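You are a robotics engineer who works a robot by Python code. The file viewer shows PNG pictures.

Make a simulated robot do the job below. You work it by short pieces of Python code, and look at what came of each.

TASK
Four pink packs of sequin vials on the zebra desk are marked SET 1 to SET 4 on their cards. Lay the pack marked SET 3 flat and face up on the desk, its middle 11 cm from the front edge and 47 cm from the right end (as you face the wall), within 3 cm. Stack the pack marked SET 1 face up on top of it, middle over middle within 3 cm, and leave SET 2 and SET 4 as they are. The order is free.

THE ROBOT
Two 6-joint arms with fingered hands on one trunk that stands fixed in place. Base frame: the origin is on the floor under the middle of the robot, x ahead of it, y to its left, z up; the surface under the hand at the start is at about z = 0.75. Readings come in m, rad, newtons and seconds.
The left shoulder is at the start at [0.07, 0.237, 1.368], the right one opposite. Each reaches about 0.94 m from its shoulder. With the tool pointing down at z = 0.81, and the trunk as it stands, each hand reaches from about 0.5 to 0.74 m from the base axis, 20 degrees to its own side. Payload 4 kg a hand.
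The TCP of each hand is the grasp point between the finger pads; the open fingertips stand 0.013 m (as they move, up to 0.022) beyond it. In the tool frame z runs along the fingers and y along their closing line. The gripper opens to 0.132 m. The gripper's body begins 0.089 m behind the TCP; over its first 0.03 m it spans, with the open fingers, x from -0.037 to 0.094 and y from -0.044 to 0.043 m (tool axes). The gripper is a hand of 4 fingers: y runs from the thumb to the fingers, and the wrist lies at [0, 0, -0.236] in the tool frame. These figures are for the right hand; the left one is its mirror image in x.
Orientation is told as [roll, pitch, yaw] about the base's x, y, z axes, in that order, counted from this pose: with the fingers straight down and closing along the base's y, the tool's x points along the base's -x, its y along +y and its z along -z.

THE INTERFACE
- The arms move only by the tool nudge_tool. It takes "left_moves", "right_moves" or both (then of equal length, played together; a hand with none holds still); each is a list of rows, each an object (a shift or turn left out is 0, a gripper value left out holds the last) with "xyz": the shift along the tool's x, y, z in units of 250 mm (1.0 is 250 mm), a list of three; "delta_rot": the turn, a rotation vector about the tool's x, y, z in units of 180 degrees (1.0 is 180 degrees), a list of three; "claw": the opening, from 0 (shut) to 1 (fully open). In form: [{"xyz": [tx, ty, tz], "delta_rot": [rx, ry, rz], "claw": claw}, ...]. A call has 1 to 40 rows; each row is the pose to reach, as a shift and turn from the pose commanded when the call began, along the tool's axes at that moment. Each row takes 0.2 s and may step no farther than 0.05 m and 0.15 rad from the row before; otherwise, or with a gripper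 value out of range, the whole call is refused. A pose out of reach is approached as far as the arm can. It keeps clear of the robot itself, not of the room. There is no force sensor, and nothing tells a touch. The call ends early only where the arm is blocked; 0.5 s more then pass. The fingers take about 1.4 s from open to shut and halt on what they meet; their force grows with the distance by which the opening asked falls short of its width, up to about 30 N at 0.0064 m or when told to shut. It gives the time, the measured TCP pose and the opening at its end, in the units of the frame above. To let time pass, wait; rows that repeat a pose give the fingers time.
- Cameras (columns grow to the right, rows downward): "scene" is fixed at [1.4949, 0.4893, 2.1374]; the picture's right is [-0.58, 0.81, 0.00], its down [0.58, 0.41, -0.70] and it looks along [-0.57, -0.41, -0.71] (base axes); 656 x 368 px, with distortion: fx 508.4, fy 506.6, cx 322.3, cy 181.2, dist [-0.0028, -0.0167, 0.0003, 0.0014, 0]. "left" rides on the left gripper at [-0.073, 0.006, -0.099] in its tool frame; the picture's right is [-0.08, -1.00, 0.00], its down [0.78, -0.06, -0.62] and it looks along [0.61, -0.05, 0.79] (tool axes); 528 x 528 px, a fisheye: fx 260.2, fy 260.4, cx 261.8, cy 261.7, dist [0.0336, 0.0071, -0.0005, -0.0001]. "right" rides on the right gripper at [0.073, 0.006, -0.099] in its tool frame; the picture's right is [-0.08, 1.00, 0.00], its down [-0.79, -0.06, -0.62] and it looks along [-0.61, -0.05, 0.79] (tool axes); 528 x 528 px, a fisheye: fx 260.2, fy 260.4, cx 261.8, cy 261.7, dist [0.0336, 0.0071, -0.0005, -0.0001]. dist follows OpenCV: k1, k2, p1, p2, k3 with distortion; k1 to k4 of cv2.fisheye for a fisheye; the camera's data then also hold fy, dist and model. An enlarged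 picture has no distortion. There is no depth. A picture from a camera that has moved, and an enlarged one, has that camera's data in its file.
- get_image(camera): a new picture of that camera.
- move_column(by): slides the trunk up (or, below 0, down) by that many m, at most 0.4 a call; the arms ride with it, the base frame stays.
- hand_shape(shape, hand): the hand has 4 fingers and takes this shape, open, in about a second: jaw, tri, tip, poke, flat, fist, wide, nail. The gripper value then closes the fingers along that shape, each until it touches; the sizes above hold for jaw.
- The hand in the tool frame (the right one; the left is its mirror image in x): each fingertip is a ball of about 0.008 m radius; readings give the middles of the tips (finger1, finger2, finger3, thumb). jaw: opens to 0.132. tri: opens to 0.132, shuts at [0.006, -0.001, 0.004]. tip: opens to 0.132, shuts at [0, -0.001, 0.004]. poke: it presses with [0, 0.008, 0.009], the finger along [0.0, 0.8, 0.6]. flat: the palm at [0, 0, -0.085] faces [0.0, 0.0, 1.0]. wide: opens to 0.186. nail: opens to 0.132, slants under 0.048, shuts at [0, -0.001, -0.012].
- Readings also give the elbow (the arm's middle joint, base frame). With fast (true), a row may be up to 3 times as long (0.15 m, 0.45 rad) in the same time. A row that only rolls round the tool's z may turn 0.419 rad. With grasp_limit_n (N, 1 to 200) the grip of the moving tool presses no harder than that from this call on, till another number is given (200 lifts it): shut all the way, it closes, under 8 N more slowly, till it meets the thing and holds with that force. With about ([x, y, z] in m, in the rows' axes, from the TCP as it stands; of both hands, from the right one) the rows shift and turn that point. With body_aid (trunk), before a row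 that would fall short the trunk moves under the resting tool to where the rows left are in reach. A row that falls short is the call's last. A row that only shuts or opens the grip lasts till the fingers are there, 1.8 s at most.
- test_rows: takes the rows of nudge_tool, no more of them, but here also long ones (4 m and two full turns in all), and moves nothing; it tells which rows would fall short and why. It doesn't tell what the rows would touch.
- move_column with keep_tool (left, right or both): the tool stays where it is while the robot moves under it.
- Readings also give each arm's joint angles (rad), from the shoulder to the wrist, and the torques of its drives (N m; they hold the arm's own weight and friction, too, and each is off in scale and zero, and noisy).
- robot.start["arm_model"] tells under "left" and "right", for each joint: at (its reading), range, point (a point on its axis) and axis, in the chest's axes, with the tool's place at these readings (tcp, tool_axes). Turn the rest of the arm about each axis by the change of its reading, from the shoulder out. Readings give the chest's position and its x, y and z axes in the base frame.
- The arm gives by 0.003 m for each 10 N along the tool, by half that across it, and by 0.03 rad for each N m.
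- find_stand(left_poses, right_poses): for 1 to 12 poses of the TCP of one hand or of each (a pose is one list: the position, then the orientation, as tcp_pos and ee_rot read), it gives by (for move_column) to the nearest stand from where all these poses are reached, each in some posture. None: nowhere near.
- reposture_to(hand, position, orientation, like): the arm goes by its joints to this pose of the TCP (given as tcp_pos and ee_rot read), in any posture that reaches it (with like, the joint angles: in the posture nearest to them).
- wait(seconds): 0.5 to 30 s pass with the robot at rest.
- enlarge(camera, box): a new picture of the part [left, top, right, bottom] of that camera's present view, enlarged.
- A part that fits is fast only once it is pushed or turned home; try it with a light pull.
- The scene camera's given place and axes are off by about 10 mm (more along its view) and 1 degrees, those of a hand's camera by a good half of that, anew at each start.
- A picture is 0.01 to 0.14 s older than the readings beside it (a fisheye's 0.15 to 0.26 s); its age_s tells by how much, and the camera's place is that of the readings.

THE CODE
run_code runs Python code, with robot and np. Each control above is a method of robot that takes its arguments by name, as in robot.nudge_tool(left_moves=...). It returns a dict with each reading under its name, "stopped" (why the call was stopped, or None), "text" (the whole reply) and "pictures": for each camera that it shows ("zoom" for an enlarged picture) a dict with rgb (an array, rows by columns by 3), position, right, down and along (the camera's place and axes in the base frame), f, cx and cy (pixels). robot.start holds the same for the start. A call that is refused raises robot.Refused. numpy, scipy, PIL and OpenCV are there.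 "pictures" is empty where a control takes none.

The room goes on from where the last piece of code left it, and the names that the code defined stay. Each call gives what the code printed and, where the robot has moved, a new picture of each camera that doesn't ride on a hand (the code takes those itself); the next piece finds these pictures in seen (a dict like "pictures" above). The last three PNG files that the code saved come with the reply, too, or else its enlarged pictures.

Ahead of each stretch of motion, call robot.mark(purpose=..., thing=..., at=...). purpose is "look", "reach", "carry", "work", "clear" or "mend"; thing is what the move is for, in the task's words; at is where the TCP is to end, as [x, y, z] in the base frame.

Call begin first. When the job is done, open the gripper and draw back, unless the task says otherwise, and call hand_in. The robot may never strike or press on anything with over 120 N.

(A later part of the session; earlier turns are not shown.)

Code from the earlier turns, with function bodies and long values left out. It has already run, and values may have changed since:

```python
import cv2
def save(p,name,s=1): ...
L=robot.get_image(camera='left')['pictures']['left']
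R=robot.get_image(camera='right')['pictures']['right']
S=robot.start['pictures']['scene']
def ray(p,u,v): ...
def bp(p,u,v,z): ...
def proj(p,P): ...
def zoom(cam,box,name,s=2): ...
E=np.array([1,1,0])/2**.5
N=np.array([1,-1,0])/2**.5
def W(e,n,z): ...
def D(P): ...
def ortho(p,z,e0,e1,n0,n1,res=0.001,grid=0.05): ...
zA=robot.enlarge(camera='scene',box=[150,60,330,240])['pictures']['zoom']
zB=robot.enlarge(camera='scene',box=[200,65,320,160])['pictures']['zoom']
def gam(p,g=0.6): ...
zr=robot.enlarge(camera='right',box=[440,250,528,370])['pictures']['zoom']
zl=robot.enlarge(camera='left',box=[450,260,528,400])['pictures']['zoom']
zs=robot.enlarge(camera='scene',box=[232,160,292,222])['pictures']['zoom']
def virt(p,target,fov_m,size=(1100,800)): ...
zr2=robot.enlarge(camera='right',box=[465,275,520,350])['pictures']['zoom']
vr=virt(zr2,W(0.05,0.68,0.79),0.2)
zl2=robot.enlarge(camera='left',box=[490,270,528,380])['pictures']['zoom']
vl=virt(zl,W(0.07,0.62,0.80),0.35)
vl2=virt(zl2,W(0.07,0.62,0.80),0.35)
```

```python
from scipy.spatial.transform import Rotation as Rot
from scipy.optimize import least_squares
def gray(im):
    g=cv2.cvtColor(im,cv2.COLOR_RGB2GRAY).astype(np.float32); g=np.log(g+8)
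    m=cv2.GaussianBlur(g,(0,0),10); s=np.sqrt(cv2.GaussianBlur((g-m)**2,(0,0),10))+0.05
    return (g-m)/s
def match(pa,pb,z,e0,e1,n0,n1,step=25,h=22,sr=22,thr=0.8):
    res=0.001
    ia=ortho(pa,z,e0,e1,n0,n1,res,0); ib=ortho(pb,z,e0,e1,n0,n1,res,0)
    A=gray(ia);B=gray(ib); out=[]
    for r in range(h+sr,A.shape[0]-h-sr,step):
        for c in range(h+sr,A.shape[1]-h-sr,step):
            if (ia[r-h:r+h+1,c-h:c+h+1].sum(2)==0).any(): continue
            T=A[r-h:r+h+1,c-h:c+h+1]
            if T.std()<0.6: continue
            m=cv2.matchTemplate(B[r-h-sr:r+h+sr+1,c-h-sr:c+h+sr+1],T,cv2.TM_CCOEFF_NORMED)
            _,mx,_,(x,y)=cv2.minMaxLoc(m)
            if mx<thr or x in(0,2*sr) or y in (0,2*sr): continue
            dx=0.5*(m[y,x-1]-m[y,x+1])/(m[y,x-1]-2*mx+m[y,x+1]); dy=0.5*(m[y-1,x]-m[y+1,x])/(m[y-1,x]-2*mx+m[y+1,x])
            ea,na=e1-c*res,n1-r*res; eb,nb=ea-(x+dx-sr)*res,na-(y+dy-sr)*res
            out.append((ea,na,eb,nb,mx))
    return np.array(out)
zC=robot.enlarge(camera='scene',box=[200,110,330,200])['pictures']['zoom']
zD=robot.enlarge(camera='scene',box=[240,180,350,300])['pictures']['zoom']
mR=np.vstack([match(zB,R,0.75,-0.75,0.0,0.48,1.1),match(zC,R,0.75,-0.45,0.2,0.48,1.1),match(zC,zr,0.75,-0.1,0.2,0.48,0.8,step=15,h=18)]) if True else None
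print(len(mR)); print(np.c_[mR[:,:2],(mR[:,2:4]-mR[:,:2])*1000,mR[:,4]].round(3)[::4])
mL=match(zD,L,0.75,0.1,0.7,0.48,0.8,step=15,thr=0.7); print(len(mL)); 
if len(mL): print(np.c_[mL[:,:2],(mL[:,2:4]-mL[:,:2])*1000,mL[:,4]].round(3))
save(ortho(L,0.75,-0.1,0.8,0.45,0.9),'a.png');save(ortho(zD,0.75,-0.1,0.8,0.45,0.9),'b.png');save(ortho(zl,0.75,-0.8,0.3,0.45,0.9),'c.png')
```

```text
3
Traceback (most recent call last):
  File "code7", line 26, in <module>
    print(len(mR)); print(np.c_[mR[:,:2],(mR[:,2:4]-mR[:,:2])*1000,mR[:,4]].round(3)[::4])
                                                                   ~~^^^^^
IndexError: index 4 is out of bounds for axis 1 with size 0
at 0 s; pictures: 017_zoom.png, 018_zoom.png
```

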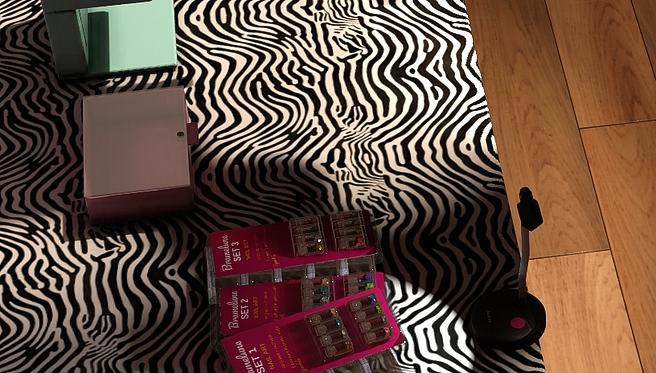

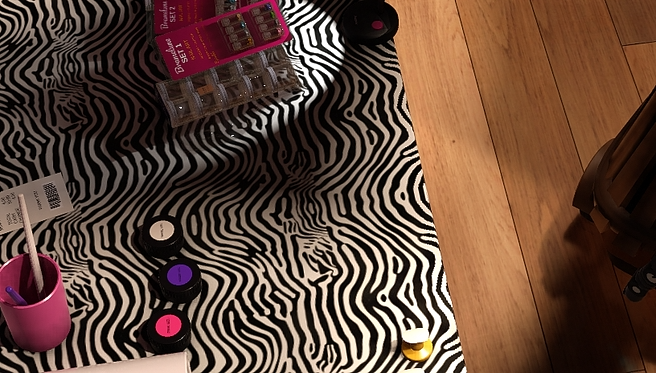

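```python
def gray(im):
    g=cv2.cvtColor(im,cv2.COLOR_RGB2GRAY).astype(np.float32); g=np.log(g+8)
    m=cv2.GaussianBlur(g,(0,0),10); s=np.sqrt(cv2.GaussianBlur((g-m)**2,(0,0),10))+0.05
    return ((g-m)/s).astype(np.float32)
ia=ortho(zB,0.75,-0.75,0.0,0.48,1.1,0.001,0); print(ia.shape,ia.dtype,gray(ia).std(),(ia.sum(2)==0).mean())
def match(pa,pb,z,e0,e1,n0,n1,step=25,h=22,sr=22,thr=0.75):
    res=0.001
    ia=ortho(pa,z,e0,e1,n0,n1,res,0); ib=ortho(pb,z,e0,e1,n0,n1,res,0)
    A=gray(ia);B=gray(ib); out=[]
    ma=cv2.erode((ia.sum(2)==0).astype(np.uint8),np.ones((7,7)))
    for r in range(h+sr,A.shape[0]-h-sr,step):
        for c in range(h+sr,A.shape[1]-h-sr,step):
            if ma[r-h:r+h+1,c-h:c+h+1].any(): continue
            T=A[r-h:r+h+1,c-h:c+h+1]
            if T.std()<0.6: continue
            m=cv2.matchTemplate(B[r-h-sr:r+h+sr+1,c-h-sr:c+h+sr+1],T,cv2.TM_CCOEFF_NORMED)
            _,mx,_,(x,y)=cv2.minMaxLoc(m)
            if mx<thr or x in(0,2*sr) or y in (0,2*sr): continue
            dx=0.5*(m[y,x-1]-m[y,x+1])/(m[y,x-1]-2*mx+m[y,x+1]); dy=0.5*(m[y-1,x]-m[y+1,x])/(m[y-1,x]-2*mx+m[y+1,x])
            ea,na=e1-c*res,n1-r*res; eb,nb=ea-(x+dx-sr)*res,na-(y+dy-sr)*res
            out.append((ea,na,eb,nb,mx))
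    return np.array(out).reshape(-1,5)
mR=np.vstack([match(zB,R,0.75,-0.75,0.0,0.48,1.1),match(zC,R,0.75,-0.45,0.2,0.48,1.1),match(zC,zr,0.75,-0.1,0.2,0.48,0.8,step=15,h=18)])
np.set_printoptions(suppress=True,linewidth=150)
print(len(mR)); print(np.c_[mR[:,:2],(mR[:,2:4]-mR[:,:2])*1000,mR[:,4]].round(3)[::4])
mL=match(zD,L,0.75,0.1,0.7,0.48,0.8,step=15,thr=0.7); print(len(mL)); 
if len(mL): print(np.c_[mL[:,:2],(mL[:,2:4]-mL[:,:2])*1000,mL[:,4]].round(3))
save(ortho(L,0.75,-0.1,0.8,0.45,0.9),'a.png');save(ortho(zD,0.75,-0.1,0.8,0.45,0.9),'b.png');save(ortho(zl,0.75,-0.8,0.3,0.45,0.9),'c.png')
```

```text
(621, 750, 3) uint8 0.7734028 0.24476006441223833
336
[[ -0.519   1.031 -10.968  14.136   0.797]
 [ -0.619   1.031 -12.986  13.966   0.909]
 [ -0.244   1.006  -5.322  14.217   0.787]
 [ -0.594   1.006 -11.924  12.967   0.888]
 [ -0.194   0.981  -4.256  14.139   0.85 ]
 [ -0.644   0.956 -12.314  11.718   0.774]
 [ -0.394   0.831  -6.189  10.808   0.88 ]
 [ -0.494   0.831  -6.375  10.069   0.865]
 [ -0.269   0.806  -3.219  10.341   0.754]
 [ -0.369   0.806  -4.694  10.27    0.881]
 [ -0.469   0.806  -5.554   9.536   0.899]
 [ -0.594   0.806  -7.991   8.796   0.851]
 [ -0.269   0.781  -3.229  10.032   0.871]
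 [ -0.369   0.781  -3.997   9.143   0.925]
 [ -0.469   0.781  -5.746   8.686   0.926]
 [ -0.569   0.781  -6.104   8.824   0.823]
 [ -0.319   0.756  -3.276   9.898   0.868]
 [ -0.419   0.756  -4.314   9.055   0.913]
 [ -0.519   0.756  -6.481   8.565   0.909]
 [ -0.319   0.731  -3.416   9.491   0.841]
 [ -0.419   0.731  -4.211   8.837   0.934]
 [ -0.519   0.731  -5.375   8.051   0.789]
 [ -0.369   0.706  -3.627   9.1     0.91 ]
 [ -0.469   0.706  -4.902   8.049   0.95 ]
 [ -0.319   0.681  -2.774   9.113   0.9  ]
 [ -0.419   0.681  -3.302   8.382   0.898]
 [ -0.269   0.656  -1.933   9.255   0.864]
 [ -0.369   0.656  -3.14    8.742   0.914]
 [ -0.119   0.631  -1.041  10.066   0.827]
 [ -0.219   0.631  -2.187   9.357   0.882]
 [ -0.319   0.631  -2.241   8.908   0.872]
 [ -0.419   0.631  -2.638   8.239   0.884]
 [ -0.194   0.606  -1.143   9.933   0.86 ]
 [ -0.294   0.606  -1.653   9.04    0.853]
 [ -0.394   0.606  -2.101   8.013   0.94 ]
 [ -0.194   0.581  -0.804   9.776   0.847]
 [ -0.294   0.581  -1.573   9.077   0.852]
 [ -0.394   0.581  -1.686   8.186   0.885]
 [ -0.194   0.556  -0.704   9.768   0.793]
 [ -0.294   0.556  -1.322   8.963   0.825]
 [ -0.169   0.531  -0.52   10.086   0.764]
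 [ -0.219   0.981  -4.579  13.545   0.803]
 [ -0.394   0.831  -6.149  10.844   0.881]
 [ -0.294   0.806  -4.136  10.325   0.795]
 [ -0.394   0.806  -5.003   9.939   0.888]
 [ -0.294   0.781  -3.416  10.093   0.879]
 [ -0.394   0.781  -4.075   9.17    0.896]
 [ -0.319   0.756  -3.354   9.967   0.864]
 [ -0.269   0.731  -3.238   9.858   0.8  ]
 [ -0.369   0.731  -3.776   9.32    0.915]
 [ -0.344   0.706  -3.229   9.043   0.901]
 [ -0.294   0.681  -2.522   9.245   0.868]
 [ -0.394   0.681  -3.57    8.836   0.885]
 [ -0.319   0.656  -2.574   8.973   0.887]
 [  0.006   0.631  -1.476  11.163   0.763]
 [ -0.094   0.631  -1.009  10.39    0.8  ]
 [ -0.194   0.631  -1.506   9.72    0.839]
 [ -0.294   0.631  -1.69    9.032   0.88 ]
 [ -0.394   0.631  -2.365   8.025   0.918]
 [ -0.044   0.606  -0.971  10.646   0.866]
 [ -0.144   0.606  -1.211   9.86    0.865]
 [ -0.244   0.606  -2.239   9.329   0.836]
 [ -0.344   0.606  -2.664   8.785   0.893]
 [ -0.019   0.581  -1.222  10.973   0.908]
 [ -0.119   0.581  -0.827  10.156   0.852]
 [ -0.219   0.581  -2.104   9.114   0.841]
 [ -0.319   0.581  -1.512   8.781   0.862]
 [ -0.019   0.556  -1.437  11.163   0.775]
 [ -0.119   0.556  -0.643  10.295   0.85 ]
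 [ -0.219   0.556  -0.716   9.701   0.829]
 [ -0.319   0.556  -1.42    8.949   0.851]
 [  0.025   0.64    0.023  10.919   0.815]
 [ -0.035   0.64   -0.293  10.55    0.81 ]
 [  0.07    0.625   0.204  11.13    0.882]
 [  0.01    0.625  -0.193  10.924   0.982]
 [ -0.05    0.625   0.866  10.816   0.928]
 [  0.055   0.61    0.056  11.008   0.951]
 [ -0.005   0.61   -0.126  10.906   0.985]
 [  0.115   0.595  -0.024  11.839   0.884]
 [  0.055   0.595  -0.04   11.057   0.954]
 [ -0.005   0.595  -0.103  10.922   0.982]
 [  0.1     0.58    1.161  11.308   0.836]
 [  0.04    0.58    0.027  10.999   0.934]
 [ -0.02    0.58    0.122  10.964   0.814]]
81
[[  0.491   0.591  -2.543  12.261   0.74 ]
 [  0.491   0.576  -2.636  12.222   0.816]
 [  0.476   0.576  -2.814  12.23    0.805]
 [  0.461   0.576  -3.437  12.326   0.787]
 [  0.446   0.576  -3.791  12.318   0.794]
 [  0.431   0.576  -3.948  12.511   0.8  ]
 [  0.416   0.576  -4.606  12.939   0.818]
 [  0.401   0.576  -4.807  13.099   0.822]
 [  0.386   0.576  -4.885  13.034   0.827]
 [  0.371   0.576  -5.057  12.975   0.82 ]
 [  0.356   0.576  -5.226  13.102   0.817]
 [  0.341   0.576  -6.432  13.395   0.767]
 [  0.326   0.576  -7.52   13.024   0.724]
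 [  0.176   0.576 -12.593  14.587   0.751]
 [  0.161   0.576 -12.973  14.71    0.774]
 [  0.146   0.576 -11.977  14.072   0.708]
 [  0.491   0.561  -2.742  12.002   0.842]
 [  0.476   0.561  -2.84   11.973   0.826]
 [  0.461   0.561  -3.281  12.095   0.809]
 [  0.446   0.561  -3.339  12.329   0.806]
 [  0.431   0.561  -3.404  12.272   0.833]
 [  0.416   0.561  -4.786  12.9     0.858]
 [  0.401   0.561  -4.953  13.01    0.871]
 [  0.386   0.561  -5.068  12.923   0.859]
 [  0.371   0.561  -5.217  12.804   0.856]
 [  0.356   0.561  -5.495  12.871   0.856]
 [  0.341   0.561  -6.295  13.121   0.843]
 [  0.326   0.561  -7.079  13.074   0.833]
 [  0.311   0.561  -8.851  11.924   0.819]
 [  0.296   0.561  -7.92   13.014   0.836]
 [  0.281   0.561  -7.076  13.998   0.843]
 [  0.266   0.561  -7.532  13.683   0.832]
 [  0.251   0.561  -8.539  13.69    0.806]
 [  0.236   0.561  -9.746  13.848   0.782]
 [  0.221   0.561 -10.157  13.78    0.755]
 [  0.206   0.561 -11.213  13.875   0.744]
 [  0.191   0.561 -11.43   14.203   0.768]
 [  0.176   0.561 -11.885  14.304   0.814]
 [  0.161   0.561 -12.014  14.219   0.836]
 [  0.146   0.561 -13.866  15.022   0.805]
 [  0.536   0.546  -1.196  12.097   0.725]
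 [  0.521   0.546  -1.341  11.828   0.736]
 [  0.506   0.546  -2.116  11.715   0.776]
 [  0.491   0.546  -2.71   11.943   0.841]
 [  0.476   0.546  -2.728  11.935   0.825]
 [  0.461   0.546  -2.923  11.956   0.814]
 [  0.446   0.546  -3.057  12.103   0.806]
 [  0.431   0.546  -3.456  12.004   0.821]
 [  0.416   0.546  -3.747  12.376   0.836]
 [  0.401   0.546  -3.943  12.146   0.844]
 [  0.386   0.546  -4.112  11.995   0.832]
 [  0.371   0.546  -4.223  11.974   0.828]
 [  0.356   0.546  -5.778  12.871   0.829]
 [  0.341   0.546  -6.131  12.833   0.822]
 [  0.326   0.546  -6.542  12.708   0.818]
 [  0.311   0.546  -7.108  13.003   0.821]
 [  0.296   0.546  -7.568  12.648   0.818]
 [  0.281   0.546  -7.042  13.928   0.81 ]
 [  0.266   0.546  -7.532  13.522   0.791]
 [  0.251   0.546  -8.75   13.494   0.792]
 [  0.236   0.546 -10.32   13.705   0.791]
 [  0.221   0.546 -10.458  13.668   0.738]
 [  0.206   0.546 -10.788  13.723   0.73 ]
 [  0.191   0.546 -10.902  14.02    0.75 ]
 [  0.176   0.546 -11.934  14.068   0.796]
 [  0.161   0.546 -13.524  15.066   0.776]
 [  0.146   0.546 -13.92   15.013   0.787]
 [  0.491   0.531  -3.16   11.761   0.737]
 [  0.476   0.531  -2.717  11.871   0.727]
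 [  0.446   0.531  -2.693  11.918   0.715]
 [  0.431   0.531  -3.465  11.698   0.744]
 [  0.416   0.531  -3.938  12.185   0.806]
 [  0.401   0.531  -4.07   11.974   0.816]
 [  0.386   0.531  -4.199  11.79    0.773]
 [  0.371   0.531  -4.328  11.794   0.755]
 [  0.356   0.531  -5.823  12.749   0.742]
 [  0.296   0.531  -7.203  13.262   0.706]
 [  0.236   0.531  -8.773  13.265   0.735]
 [  0.176   0.531 -11.882  13.673   0.7  ]
 [  0.161   0.531 -12.64   14.343   0.726]
 [  0.146   0.531 -14.098  14.922   0.736]]
at 0 s; pictures: a.png, b.png, c.png
```

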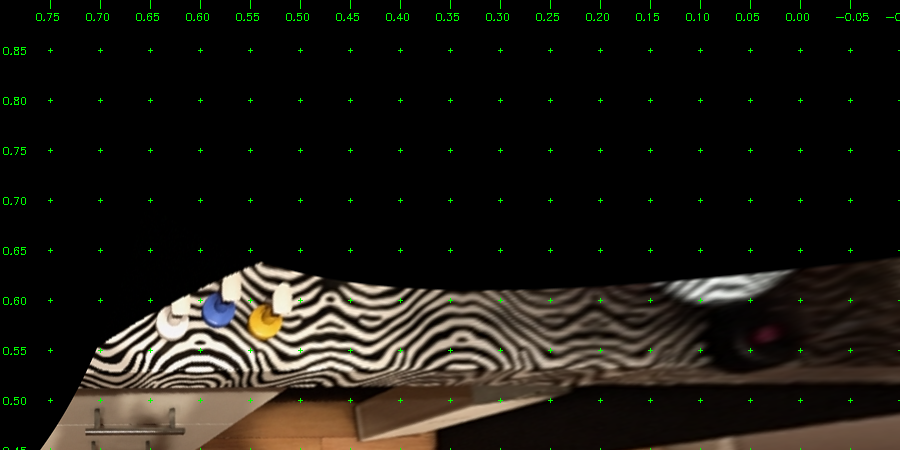

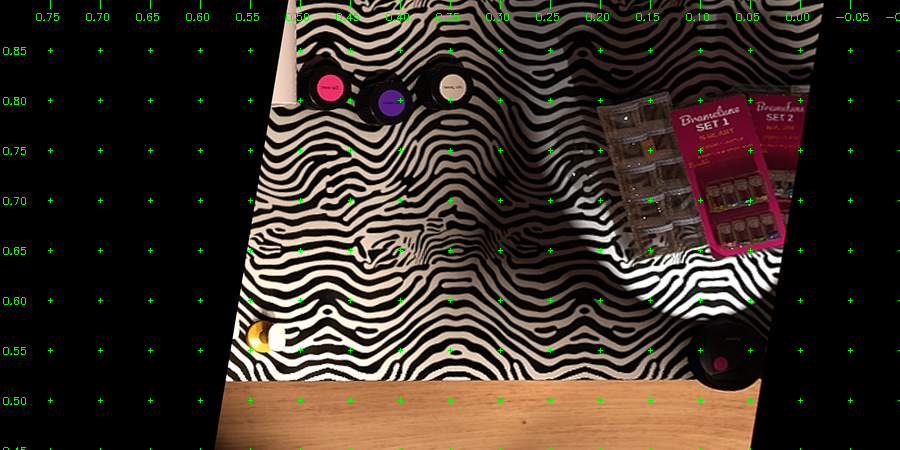

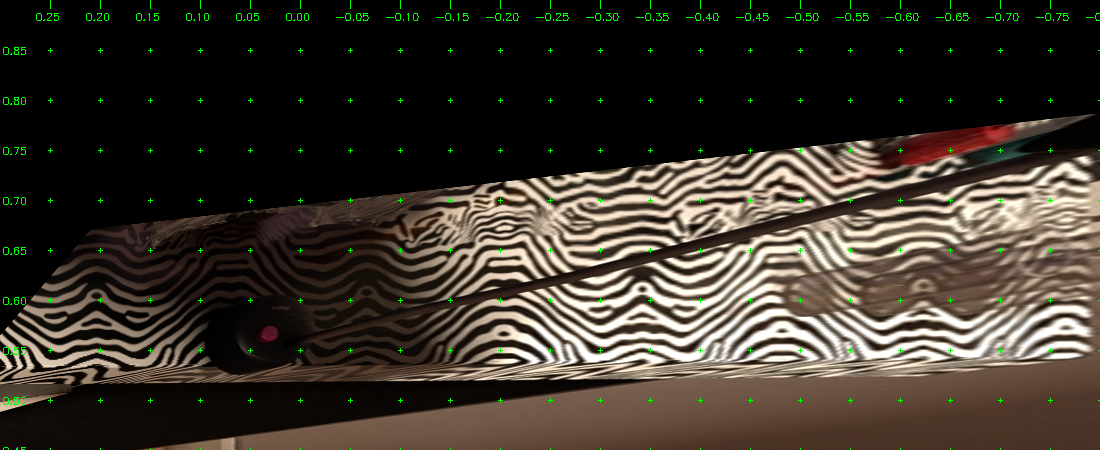

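```python
def corr(p,x):
    # x: 3 shift + 3 rotvec in the camera's own axes
    M=np.stack([p['right'],p['down'],p['along']],1)
    q=dict(p); q['position']=p['position']+M@x[:3]
    M2=M@Rot.from_rotvec(x[3:6]).as_matrix()
    q['right'],q['down'],q['along']=M2.T
    return q
def camdir(p,P):
    M=np.stack([p['right'],p['down'],p['along']]); d=(P-p['position'])@np.linalg.inv(M); return d/np.linalg.norm(d,axis=1,keepdims=True)
def hit(p,dc,z):
    d=dc@np.stack([p['right'],p['down'],p['along']]); return p['position']+d*((z-p['position'][2])/d[:,2])[:,None]
def mk(ka,pa,kb,pb,m,z=0.75):
    PA=m[:,:1]*E+m[:,1:2]*N+[0,0,z]; PB=m[:,2:3]*E+m[:,3:4]*N+[0,0,z]
    return (ka,pa,camdir(pa,PA),kb,pb,camdir(pb,PB))
obs=[mk('s',S,'r',R,mR),mk('s',S,'l',L,mL)]
def solve(obs):
    def f(x):
        c=dict(s=x[0:6],r=x[6:12],l=x[12:18]); z=x[18]; out=[]
        for ka,pa,da,kb,pb,db in obs:
            A=hit(corr(pa,c[ka]),da,z);B=hit(corr(pb,c[kb]),db,z)
            out.append(((A-B)[:,:2]/0.0015).ravel()/np.sqrt(max(1,len(A)/40)))
        sg=np.r_[[0.006,0.006,0.012],[0.01]*3,[0.0035]*3,[0.006]*3,[0.0035]*3,[0.006]*3]
        out.append(x[:18]/sg); out.append([(z-0.75)/0.01])
        return np.concatenate(out)
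    s=least_squares(f,np.r_[np.zeros(18),0.75],loss='soft_l1',x_scale=0.01)
    cov=np.linalg.inv(s.jac.T@s.jac)
    print('cost',s.cost,'z',s.x[18].round(4),'+-',np.sqrt(cov[18,18]).round(4)); print((s.x[:18]*1000).reshape(3,6).round(1))
    return dict(s=s.x[0:6],r=s.x[6:12],l=s.x[12:18]),s.x[18]
C,ZD=solve(obs)
def tri(views):
    A=np.zeros((3,3));b=np.zeros(3);rs=[]
    for p,(u,v) in views:
        d=ray(p,u,v)[0]; Pm=np.eye(3)-np.outer(d,d); A+=Pm; b+=Pm@p['position']; rs.append((Pm,p['position']))
    X=np.linalg.solve(A,b)
    return X,[round(float(np.linalg.norm(Pm@(X-c)))*1000,1) for Pm,c in rs]
zsc=corr(zs,C['s']); 
def virt_corr(v,p,x):
    q=corr(p,x); M=np.stack([p['right'],p['down'],p['along']],1); M2=np.stack([q['right'],q['down'],q['along']],1)
    T=M2@np.linalg.inv(M); o=dict(v); o['position']=q['position']
    for k in('right','down','along'): o[k]=T@v[k]
    return o
vrc=virt_corr(vr,zr2,C['r'])
for n,a,b in [('s3 right-front',(972,10),(405,642)),('s3 left-front',(1003,162),(443,468)),('s1 right-front',(1012,275),(518,240)),('s1 left-front',(1098,472),(467,219)),('s1 blue',(985,320),(568,198)),('s3 blue',(920,28),(500,560)),('s2 blue',(967,243),(535,403)),('s3 pink',(938,123),(520,462))]:
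    X,e=tri([(zsc,(a[0]/2.4,a[1]/2.4)),(vrc,b)]); print(n,D(X).round(4),e)
zBc=corr(zB,C['s'])
save(ortho(corr(zA,C['s']),ZD,-0.8,0.3,0.45,1.2),'a.png')
```

```text
cost 7.485648432427911 z 0.7513 +- 0.0028
[[-0.5  0.8 -4.3  0.4 -3.6  5.9]
 [ 0.4 -0.1  0.4  3.4  5.7 -0.3]
 [ 0.4  0.7  0.3  5.2 -6.2 -0.5]]
s3 right-front [-0.0486  0.6659  0.7942] [0.7, 0.7]
s3 left-front [0.0117 0.6631 0.7946] [0.1, 0.1]
s1 right-front [0.0726 0.6669 0.8128] [1.3, 1.3]
s1 left-front [0.1282 0.6505 0.7948] [0.4, 0.4]
s1 blue [0.0896 0.6749 0.8149] [0.7, 0.7]
s3 blue [-0.0355  0.6797  0.8022] [0.2, 0.2]
s2 blue [0.0402 0.6754 0.7944] [0.0, 0.0]
s3 pink [0.0011 0.6782 0.8015] [0.4, 0.4]
at 0 s; pictures: a.png
```

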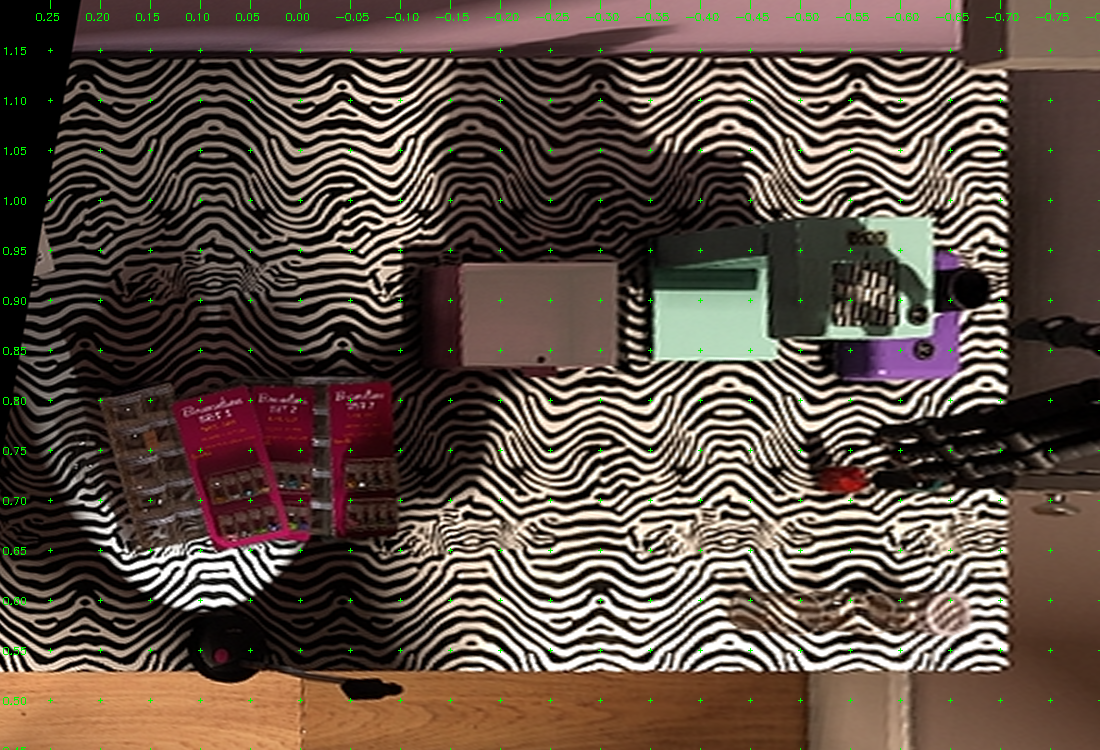

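```python
R0=np.diag([-1.,1,-1])
def Rof(rpy): return Rot.from_euler('xyz',rpy).as_matrix()@R0
def rpy(Rm): return Rot.from_matrix(Rm@R0).as_euler('xyz')
cmd=dict(p=np.array(robot.start['right_tcp_pos']),R=Rof(robot.start['right_ee_rot']),c=1.0)
def rows_of(poses):
    out=[]
    for p,Rm,c in poses:
        out.append(dict(xyz=(cmd['R'].T@(p-cmd['p'])/0.25).tolist(),delta_rot=(Rot.from_matrix(cmd['R'].T@Rm).as_rotvec()/np.pi).tolist(),claw=float(c)))
    return out
def ease(n):
    t=np.arange(1,n+1)/n; return 0.5-0.5*np.cos(np.pi*t)
def slerp(Ra,Rb,s): return Ra@Rot.from_rotvec(s*Rot.from_matrix(Ra.T@Rb).as_rotvec()).as_matrix()
def line(p,Rm,c,n):
    return [(cmd['p']+(p-cmd['p'])*s,slerp(cmd['R'],Rm,s),cmd['c']+(c-cmd['c'])*s) for s in ease(n)]
def check(poses):
    P=np.array([cmd['p']]+[q[0] for q in poses]); Rs=[cmd['R']]+[q[1] for q in poses]
    print('rows',len(poses),'max step',np.linalg.norm(np.diff(P,axis=0),axis=1).max().round(4),'max turn',round(max(Rot.from_matrix(a.T@b).magnitude() for a,b in zip(Rs,Rs[1:])),3))
def show(r):
    print('stopped',r['stopped'],'clock',r['clock']); print('tcp',D(r['right_tcp_pos']).round(4),'cmd',D(cmd['p']).round(4),'rot',r['right_ee_rot'],'cmd',rpy(cmd['R']).round(3),'gap',r['right_finger_gap'])
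    print('tips',r['right_fingertips']); print('joints',r['right_joint angles'],'tq',r['right_joint torques'],'chest',r['chest position'])
def go(poses,**kw):
    global last
    check(poses)
    r=robot.nudge_tool(right_moves=rows_of(poses),**kw)
    cmd['p'],cmd['R'],cmd['c']=poses[-1]; last=r
    show(r); return r
# card corners of SET 3 from the scene picture at the triangulated height
for n,a in [('rf',(972,10)),('lf',(1003,162)),('rb',(415,90)),('lb',(440,246))]:
    print(n,D(bp(zsc,a[0]/2.4,a[1]/2.4,0.7944)).round(4))
Rg=Rof([0,0,np.radians(-43)])
P1=W(-0.018,0.703,0.885)
poses=line(P1,Rg,0.58,15); check(poses)
print(robot.test_rows(right_moves=rows_of(poses+[(W(-0.018,0.703,0.81),Rg,0.58),(W(-0.239,0.60,0.78),Rg,0.58),(W(0.11,0.70,0.82),Rg,0.58)]))['text'])
```

```text
rf [-0.0486  0.6652  0.7944]
lf [0.0115 0.663  0.7944]
rb [-0.043   0.815   0.7944]
lb [0.0176 0.8114 0.7944]
rows 15 max step 0.0421 max turn 0.078
every row is in reach
right fingertips at the last pose, as now bent (base frame): [[0.606, -0.347, 0.815], [0.623, -0.362, 0.815], [0.64, -0.378, 0.815], [0.521, -0.471, 0.816]]
at 0 s; pictures: scene
```

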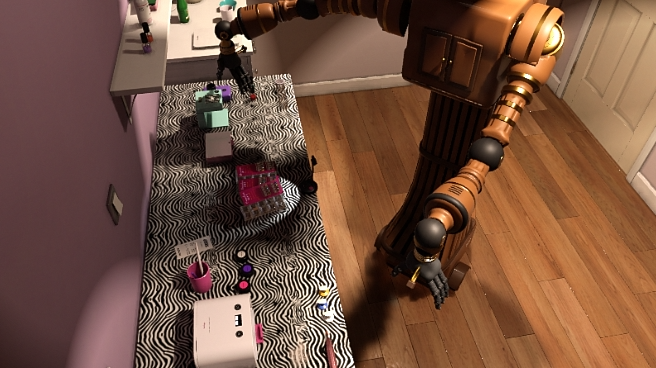

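```python
robot.mark(purpose='reach',thing='the pack marked SET 3',at=W(-0.017,0.703,0.81).tolist())
r=go(poses)
R1=robot.get_image(camera='right')['pictures']['right']; save(gam(R1,0.8),'a.png',1.6)
uv=proj(R1,[W(-0.016,0.74,0.794),W(0.11,0.73,0.80)]); print(uv)
```

```text
rows 15 max step 0.0421 max turn 0.078
stopped None clock 3.5
tcp [-0.0173  0.7025  0.8842] cmd [-0.018  0.703  0.885] rot [-0.002, 0.001, -0.747] cmd [ 0.    0.   -0.75] gap 0.0724
tips [[0.023, 0.044, 0.0047], [0.0002, 0.0439, 0.0045], [-0.0228, 0.044, 0.0053], [0.0003, -0.0457, 0.004]]
joints [0.159, 0.723, 0.0, 1.504, -2.426, 1.681, 2.271] tq [9.9, 11.31, 2.08, 5.79, -0.16, -0.51, 0.22] chest [-0.0, -0.0001, 1.367]
[[265.48953243 225.27515979]
 [410.10058853 218.05194071]]
at 4 s; pictures: scene, a.png
```

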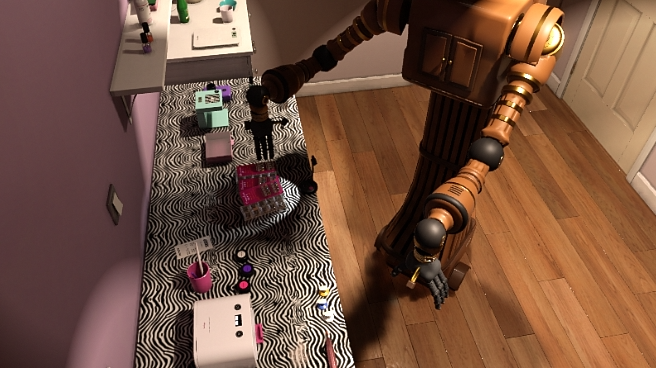

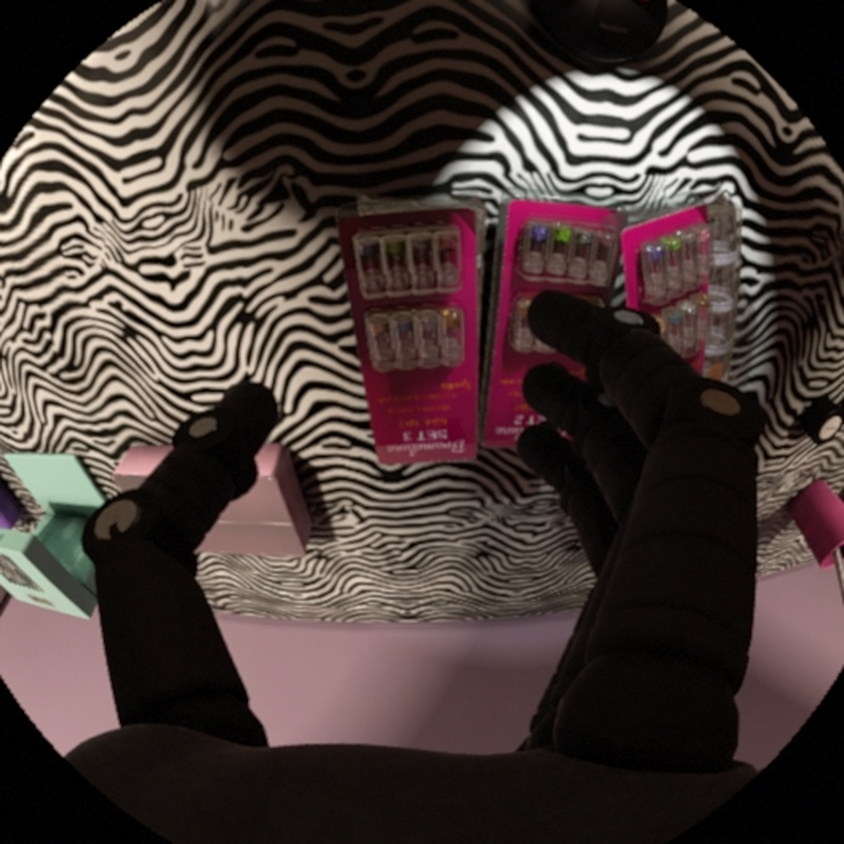

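```python
y1=robot.enlarge(camera='right',box=[190,110,370,300])['pictures']['zoom']; save(gam(y1,0.7),'a.png',2)
y2=robot.enlarge(camera='right',box=[205,110,335,240])['pictures']['zoom']; save(gam(y2,0.7),'b.png',2)
y3=robot.enlarge(camera='right',box=[350,105,480,245])['pictures']['zoom']; save(gam(y3,0.7),'c.png',2)
m1=np.vstack([match(zC,R1,0.75,-0.4,0.2,0.48,1.1),match(zD,R1,0.75,0.1,0.5,0.48,0.9)])
m2=match(R,R1,0.75,-0.5,0.1,0.48,1.15)
print(len(m1),len(m2))
obs=[mk('s',S,'r',R,mR),mk('s',S,'l',L,mL),mk('s',S,'r',R1,m1),mk('r',R,'r',R1,m2)]
C,ZD=solve(obs)
```

```text
176 133
cost 24.69098975060581 z 0.7528 +- 0.0027
[[ 3.   3.1  1.4  1.4 -4.2  6.8]
 [ 4.5 -0.3 -0.4  2.8  6.2  1.9]
 [-0.2  1.3  0.6  4.  -7.   0.1]]
at 4 s; pictures: a.png, b.png, c.png
```

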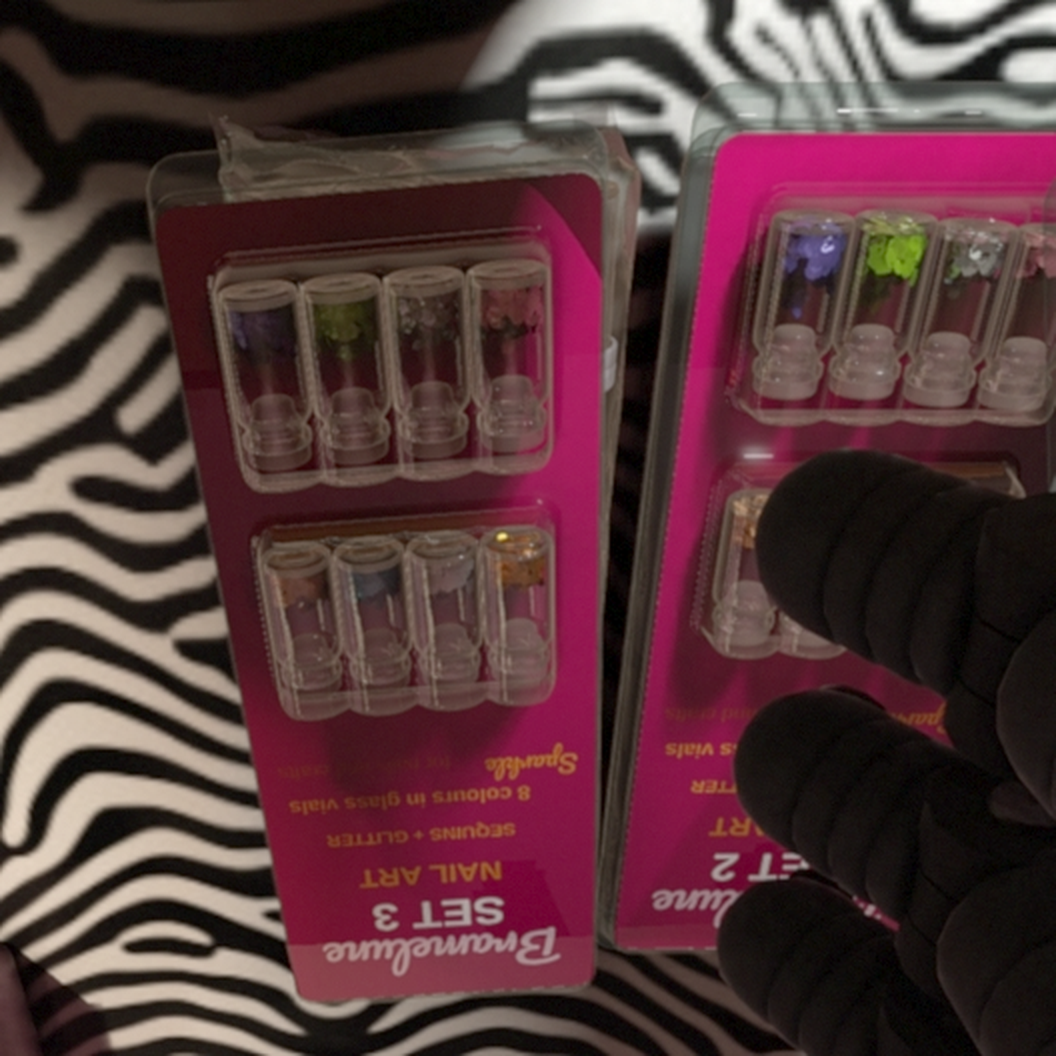

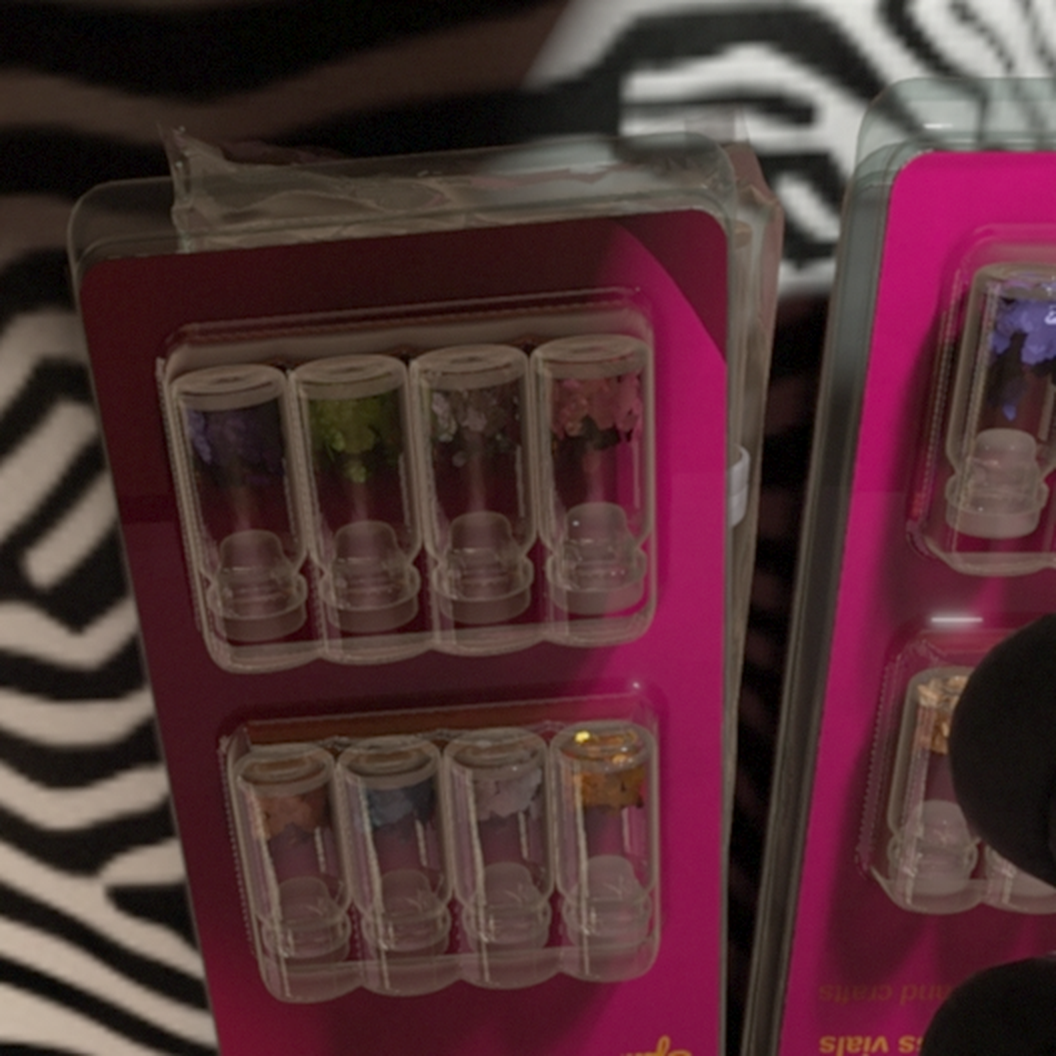

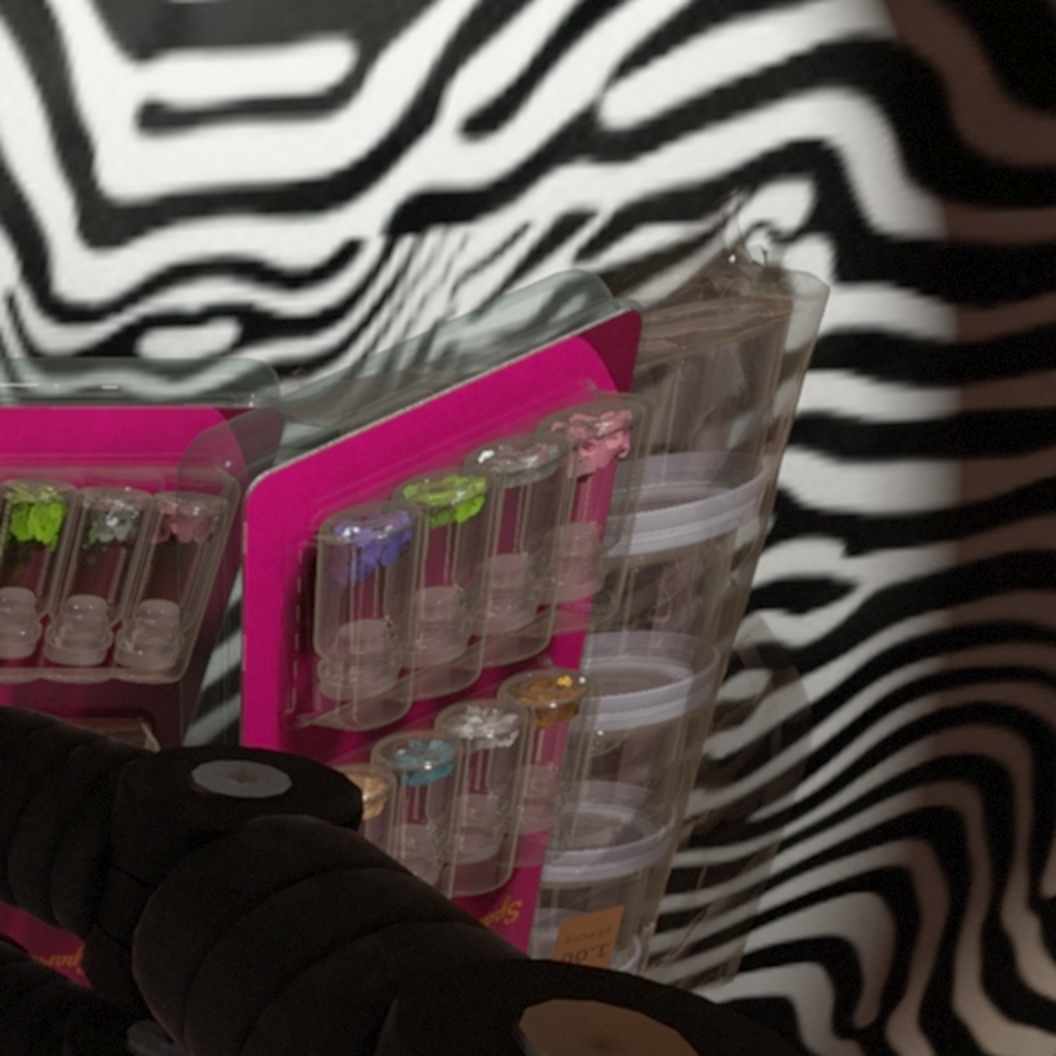

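```python
zsc=corr(zs,C['s']); vrc=virt_corr(vr,zr2,C['r']); y1c=corr(y1,C['r']); y2c=corr(y2,C['r']); y3c=corr(y3,C['r'])
h=lambda a,s:(a[0]/s-0.5+0.5/s,a[1]/s-0.5+0.5/s)
for n,vs in [('s3 rf',[(zsc,h((972,10),2.4)),(vrc,(403,642)),(y1c,h((154,209),2))]),
             ('s3 lf',[(zsc,h((1003,162),2.4)),(vrc,(443,468)),(y1c,h((602,171),2))]),
             ('s3 rb',[(zsc,h((415,90),2.4)),(y1c,h((298,1000),2))]),
             ('s3 lb',[(zsc,h((440,246),2.4)),(y1c,h((594,986),2))]),
             ('s2 rf',[(zsc,h((1021,226),2.4)),(y1c,h((718,131),2))]),
             ('s2 rb',[(zsc,h((453,281),2.4)),(y1c,h((614,950),2))]),
             ('s1 rf',[(zsc,h((1012,275),2.4)),(vrc,(518,240)),(y3c,h((246,483),2))]),
             ('s1 lf',[(zsc,h((1098,472),2.4)),(vrc,(467,219)),(y3c,h((642,305),2))]),
             ]:
    X,e=tri(vs); print(n,D(X).round(4),e)
# fingertips
def tips_world(r):
    Rm=Rof(r['right_ee_rot']); return np.array(r['right_tcp_pos'])+np.array(r['right_fingertips'])@Rm.T
yf=robot.enlarge(camera='right',box=[120,160,400,320])['pictures']['zoom']
im=np.ascontiguousarray(cv2.resize(gam(yf,0.5),None,fx=2,fy=2,interpolation=cv2.INTER_CUBIC))
for p,col in((yf,(255,0,0)),(corr(yf,C['r']),(0,255,0))):
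    for T in tips_world(last):
        d=T-p['position']; d/=np.linalg.norm(d); a=np.cross(d,[0,0,1]); a/=np.linalg.norm(a); b=np.cross(d,a)
        t=np.linspace(0,2*np.pi,40)[:,None]; uv=proj(p,T+0.008*(np.cos(t)*a+np.sin(t)*b))*2+0.5
        cv2.polylines(im,[uv.round().astype(np.int32)],True,col,1)
save(im,'a.png')
save(gam(ortho(y1c,0.7955,-0.07,0.09,0.64,0.83,0.0002,0.01),0.7),'b.png')
```

```text
s3 rf [-0.0461  0.6631  0.7959] [0.7, 0.5, 0.2]
s3 lf [0.0139 0.6606 0.7963] [0.3, 0.1, 0.3]
s3 rb [-0.0405  0.8116  0.796 ] [0.1, 0.1]
s3 lb [0.0207 0.8081 0.7972] [0.3, 0.3]
s2 rf [0.0304 0.6578 0.788 ] [0.1, 0.1]
s2 rb [0.0257 0.806  0.7888] [0.3, 0.3]
s1 rf [0.0747 0.6644 0.8144] [1.5, 1.3, 0.3]
s1 lf [0.1297 0.6482 0.7964] [0.4, 0.7, 0.7]
at 4 s; pictures: a.png, b.png
```

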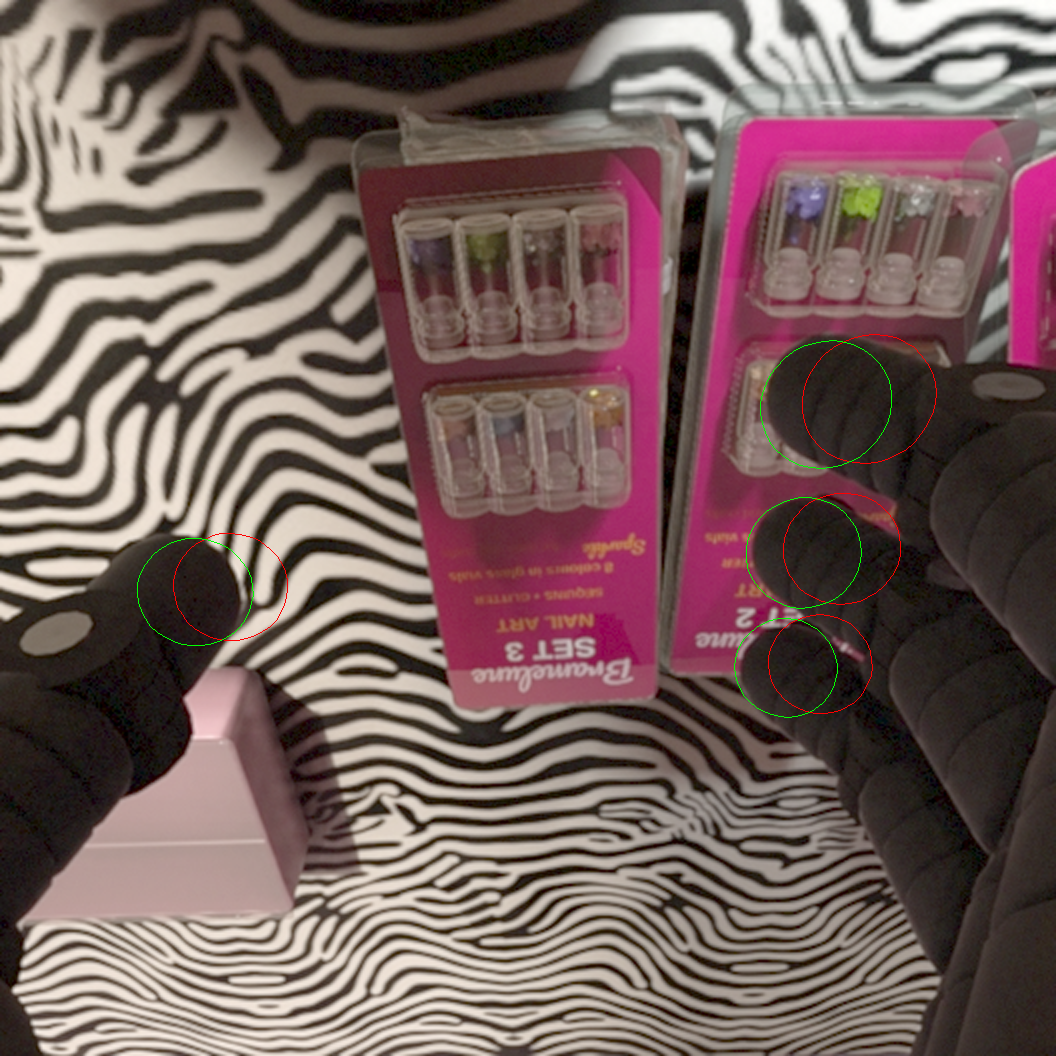

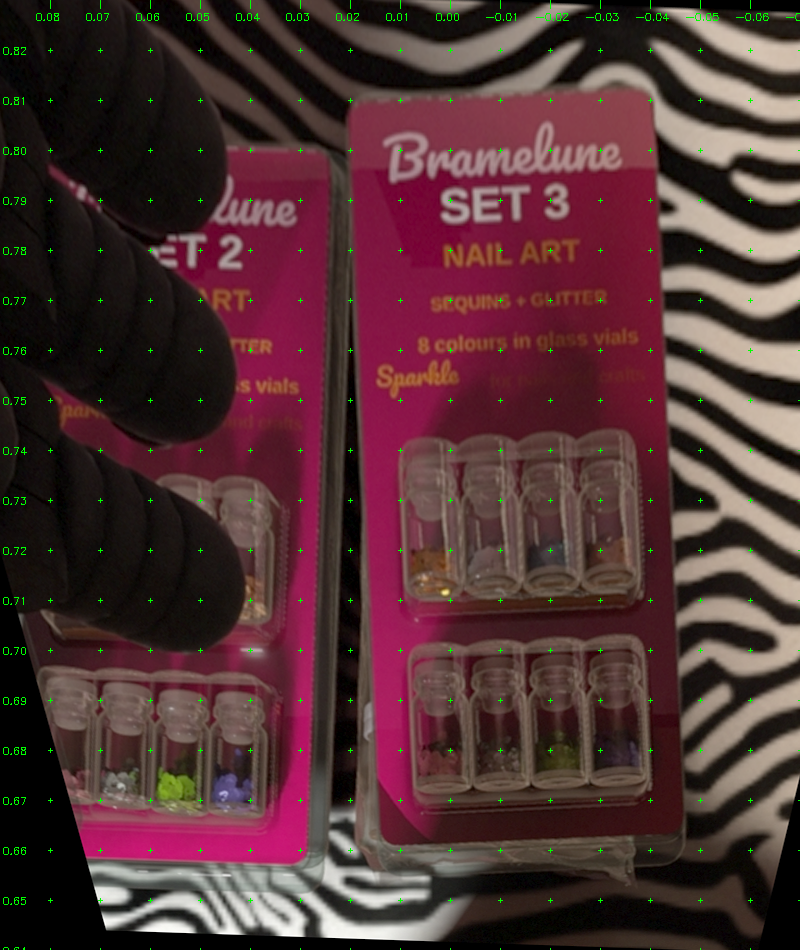

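```python
Rg=Rof([0,0,np.radians(-42.7)])
G3=W(-0.0142,0.709,0.8107)
poses=line(G3,Rg,0.48,7)
# fingers narrow and the hand centres early in the descent
poses=[(np.r_[(cmd['p']+(G3-cmd['p'])*min(1,(i+1)/4))[:2],p[2]],Rm,0.58+(0.48-0.58)*min(1,(i+1)/3)) for i,(p,Rm,c) in enumerate(poses)]
r=go(poses)
y4=robot.enlarge(camera='right',box=[140,130,400,390])['pictures']['zoom']; save(gam(y4,0.6),'a.png',2)
zs2=robot.enlarge(camera='scene',box=[232,150,292,212])['pictures']['zoom']; save(gam(zs2),'b.png',2)
print(D(tips_world(last)).round(4))
```

```text
rows 7 max step 0.0166 max turn 0.001
stopped None clock 5.5
tcp [-0.0147  0.7084  0.81  ] cmd [-0.0142  0.709   0.8107] rot [-0.001, -0.001, -0.744] cmd [ 0.     0.    -0.745] gap 0.063
tips [[0.0229, 0.0406, 0.0048], [-0.0004, 0.04, 0.0054], [-0.0235, 0.0399, 0.0052], [0.0003, -0.0408, 0.0038]]
joints [0.19, 0.607, 0.0, 1.297, -2.546, 1.534, 2.161] tq [10.93, 11.02, 2.06, 6.36, -0.11, -0.41, 0.27] chest [-0.0, -0.0001, 1.367]
[[ 0.0249  0.6838  0.8051]
 [ 0.0253  0.7071  0.8046]
 [ 0.0261  0.7302  0.8048]
 [-0.0555  0.7098  0.8062]]
at 6 s; pictures: scene, a.png, b.png
```

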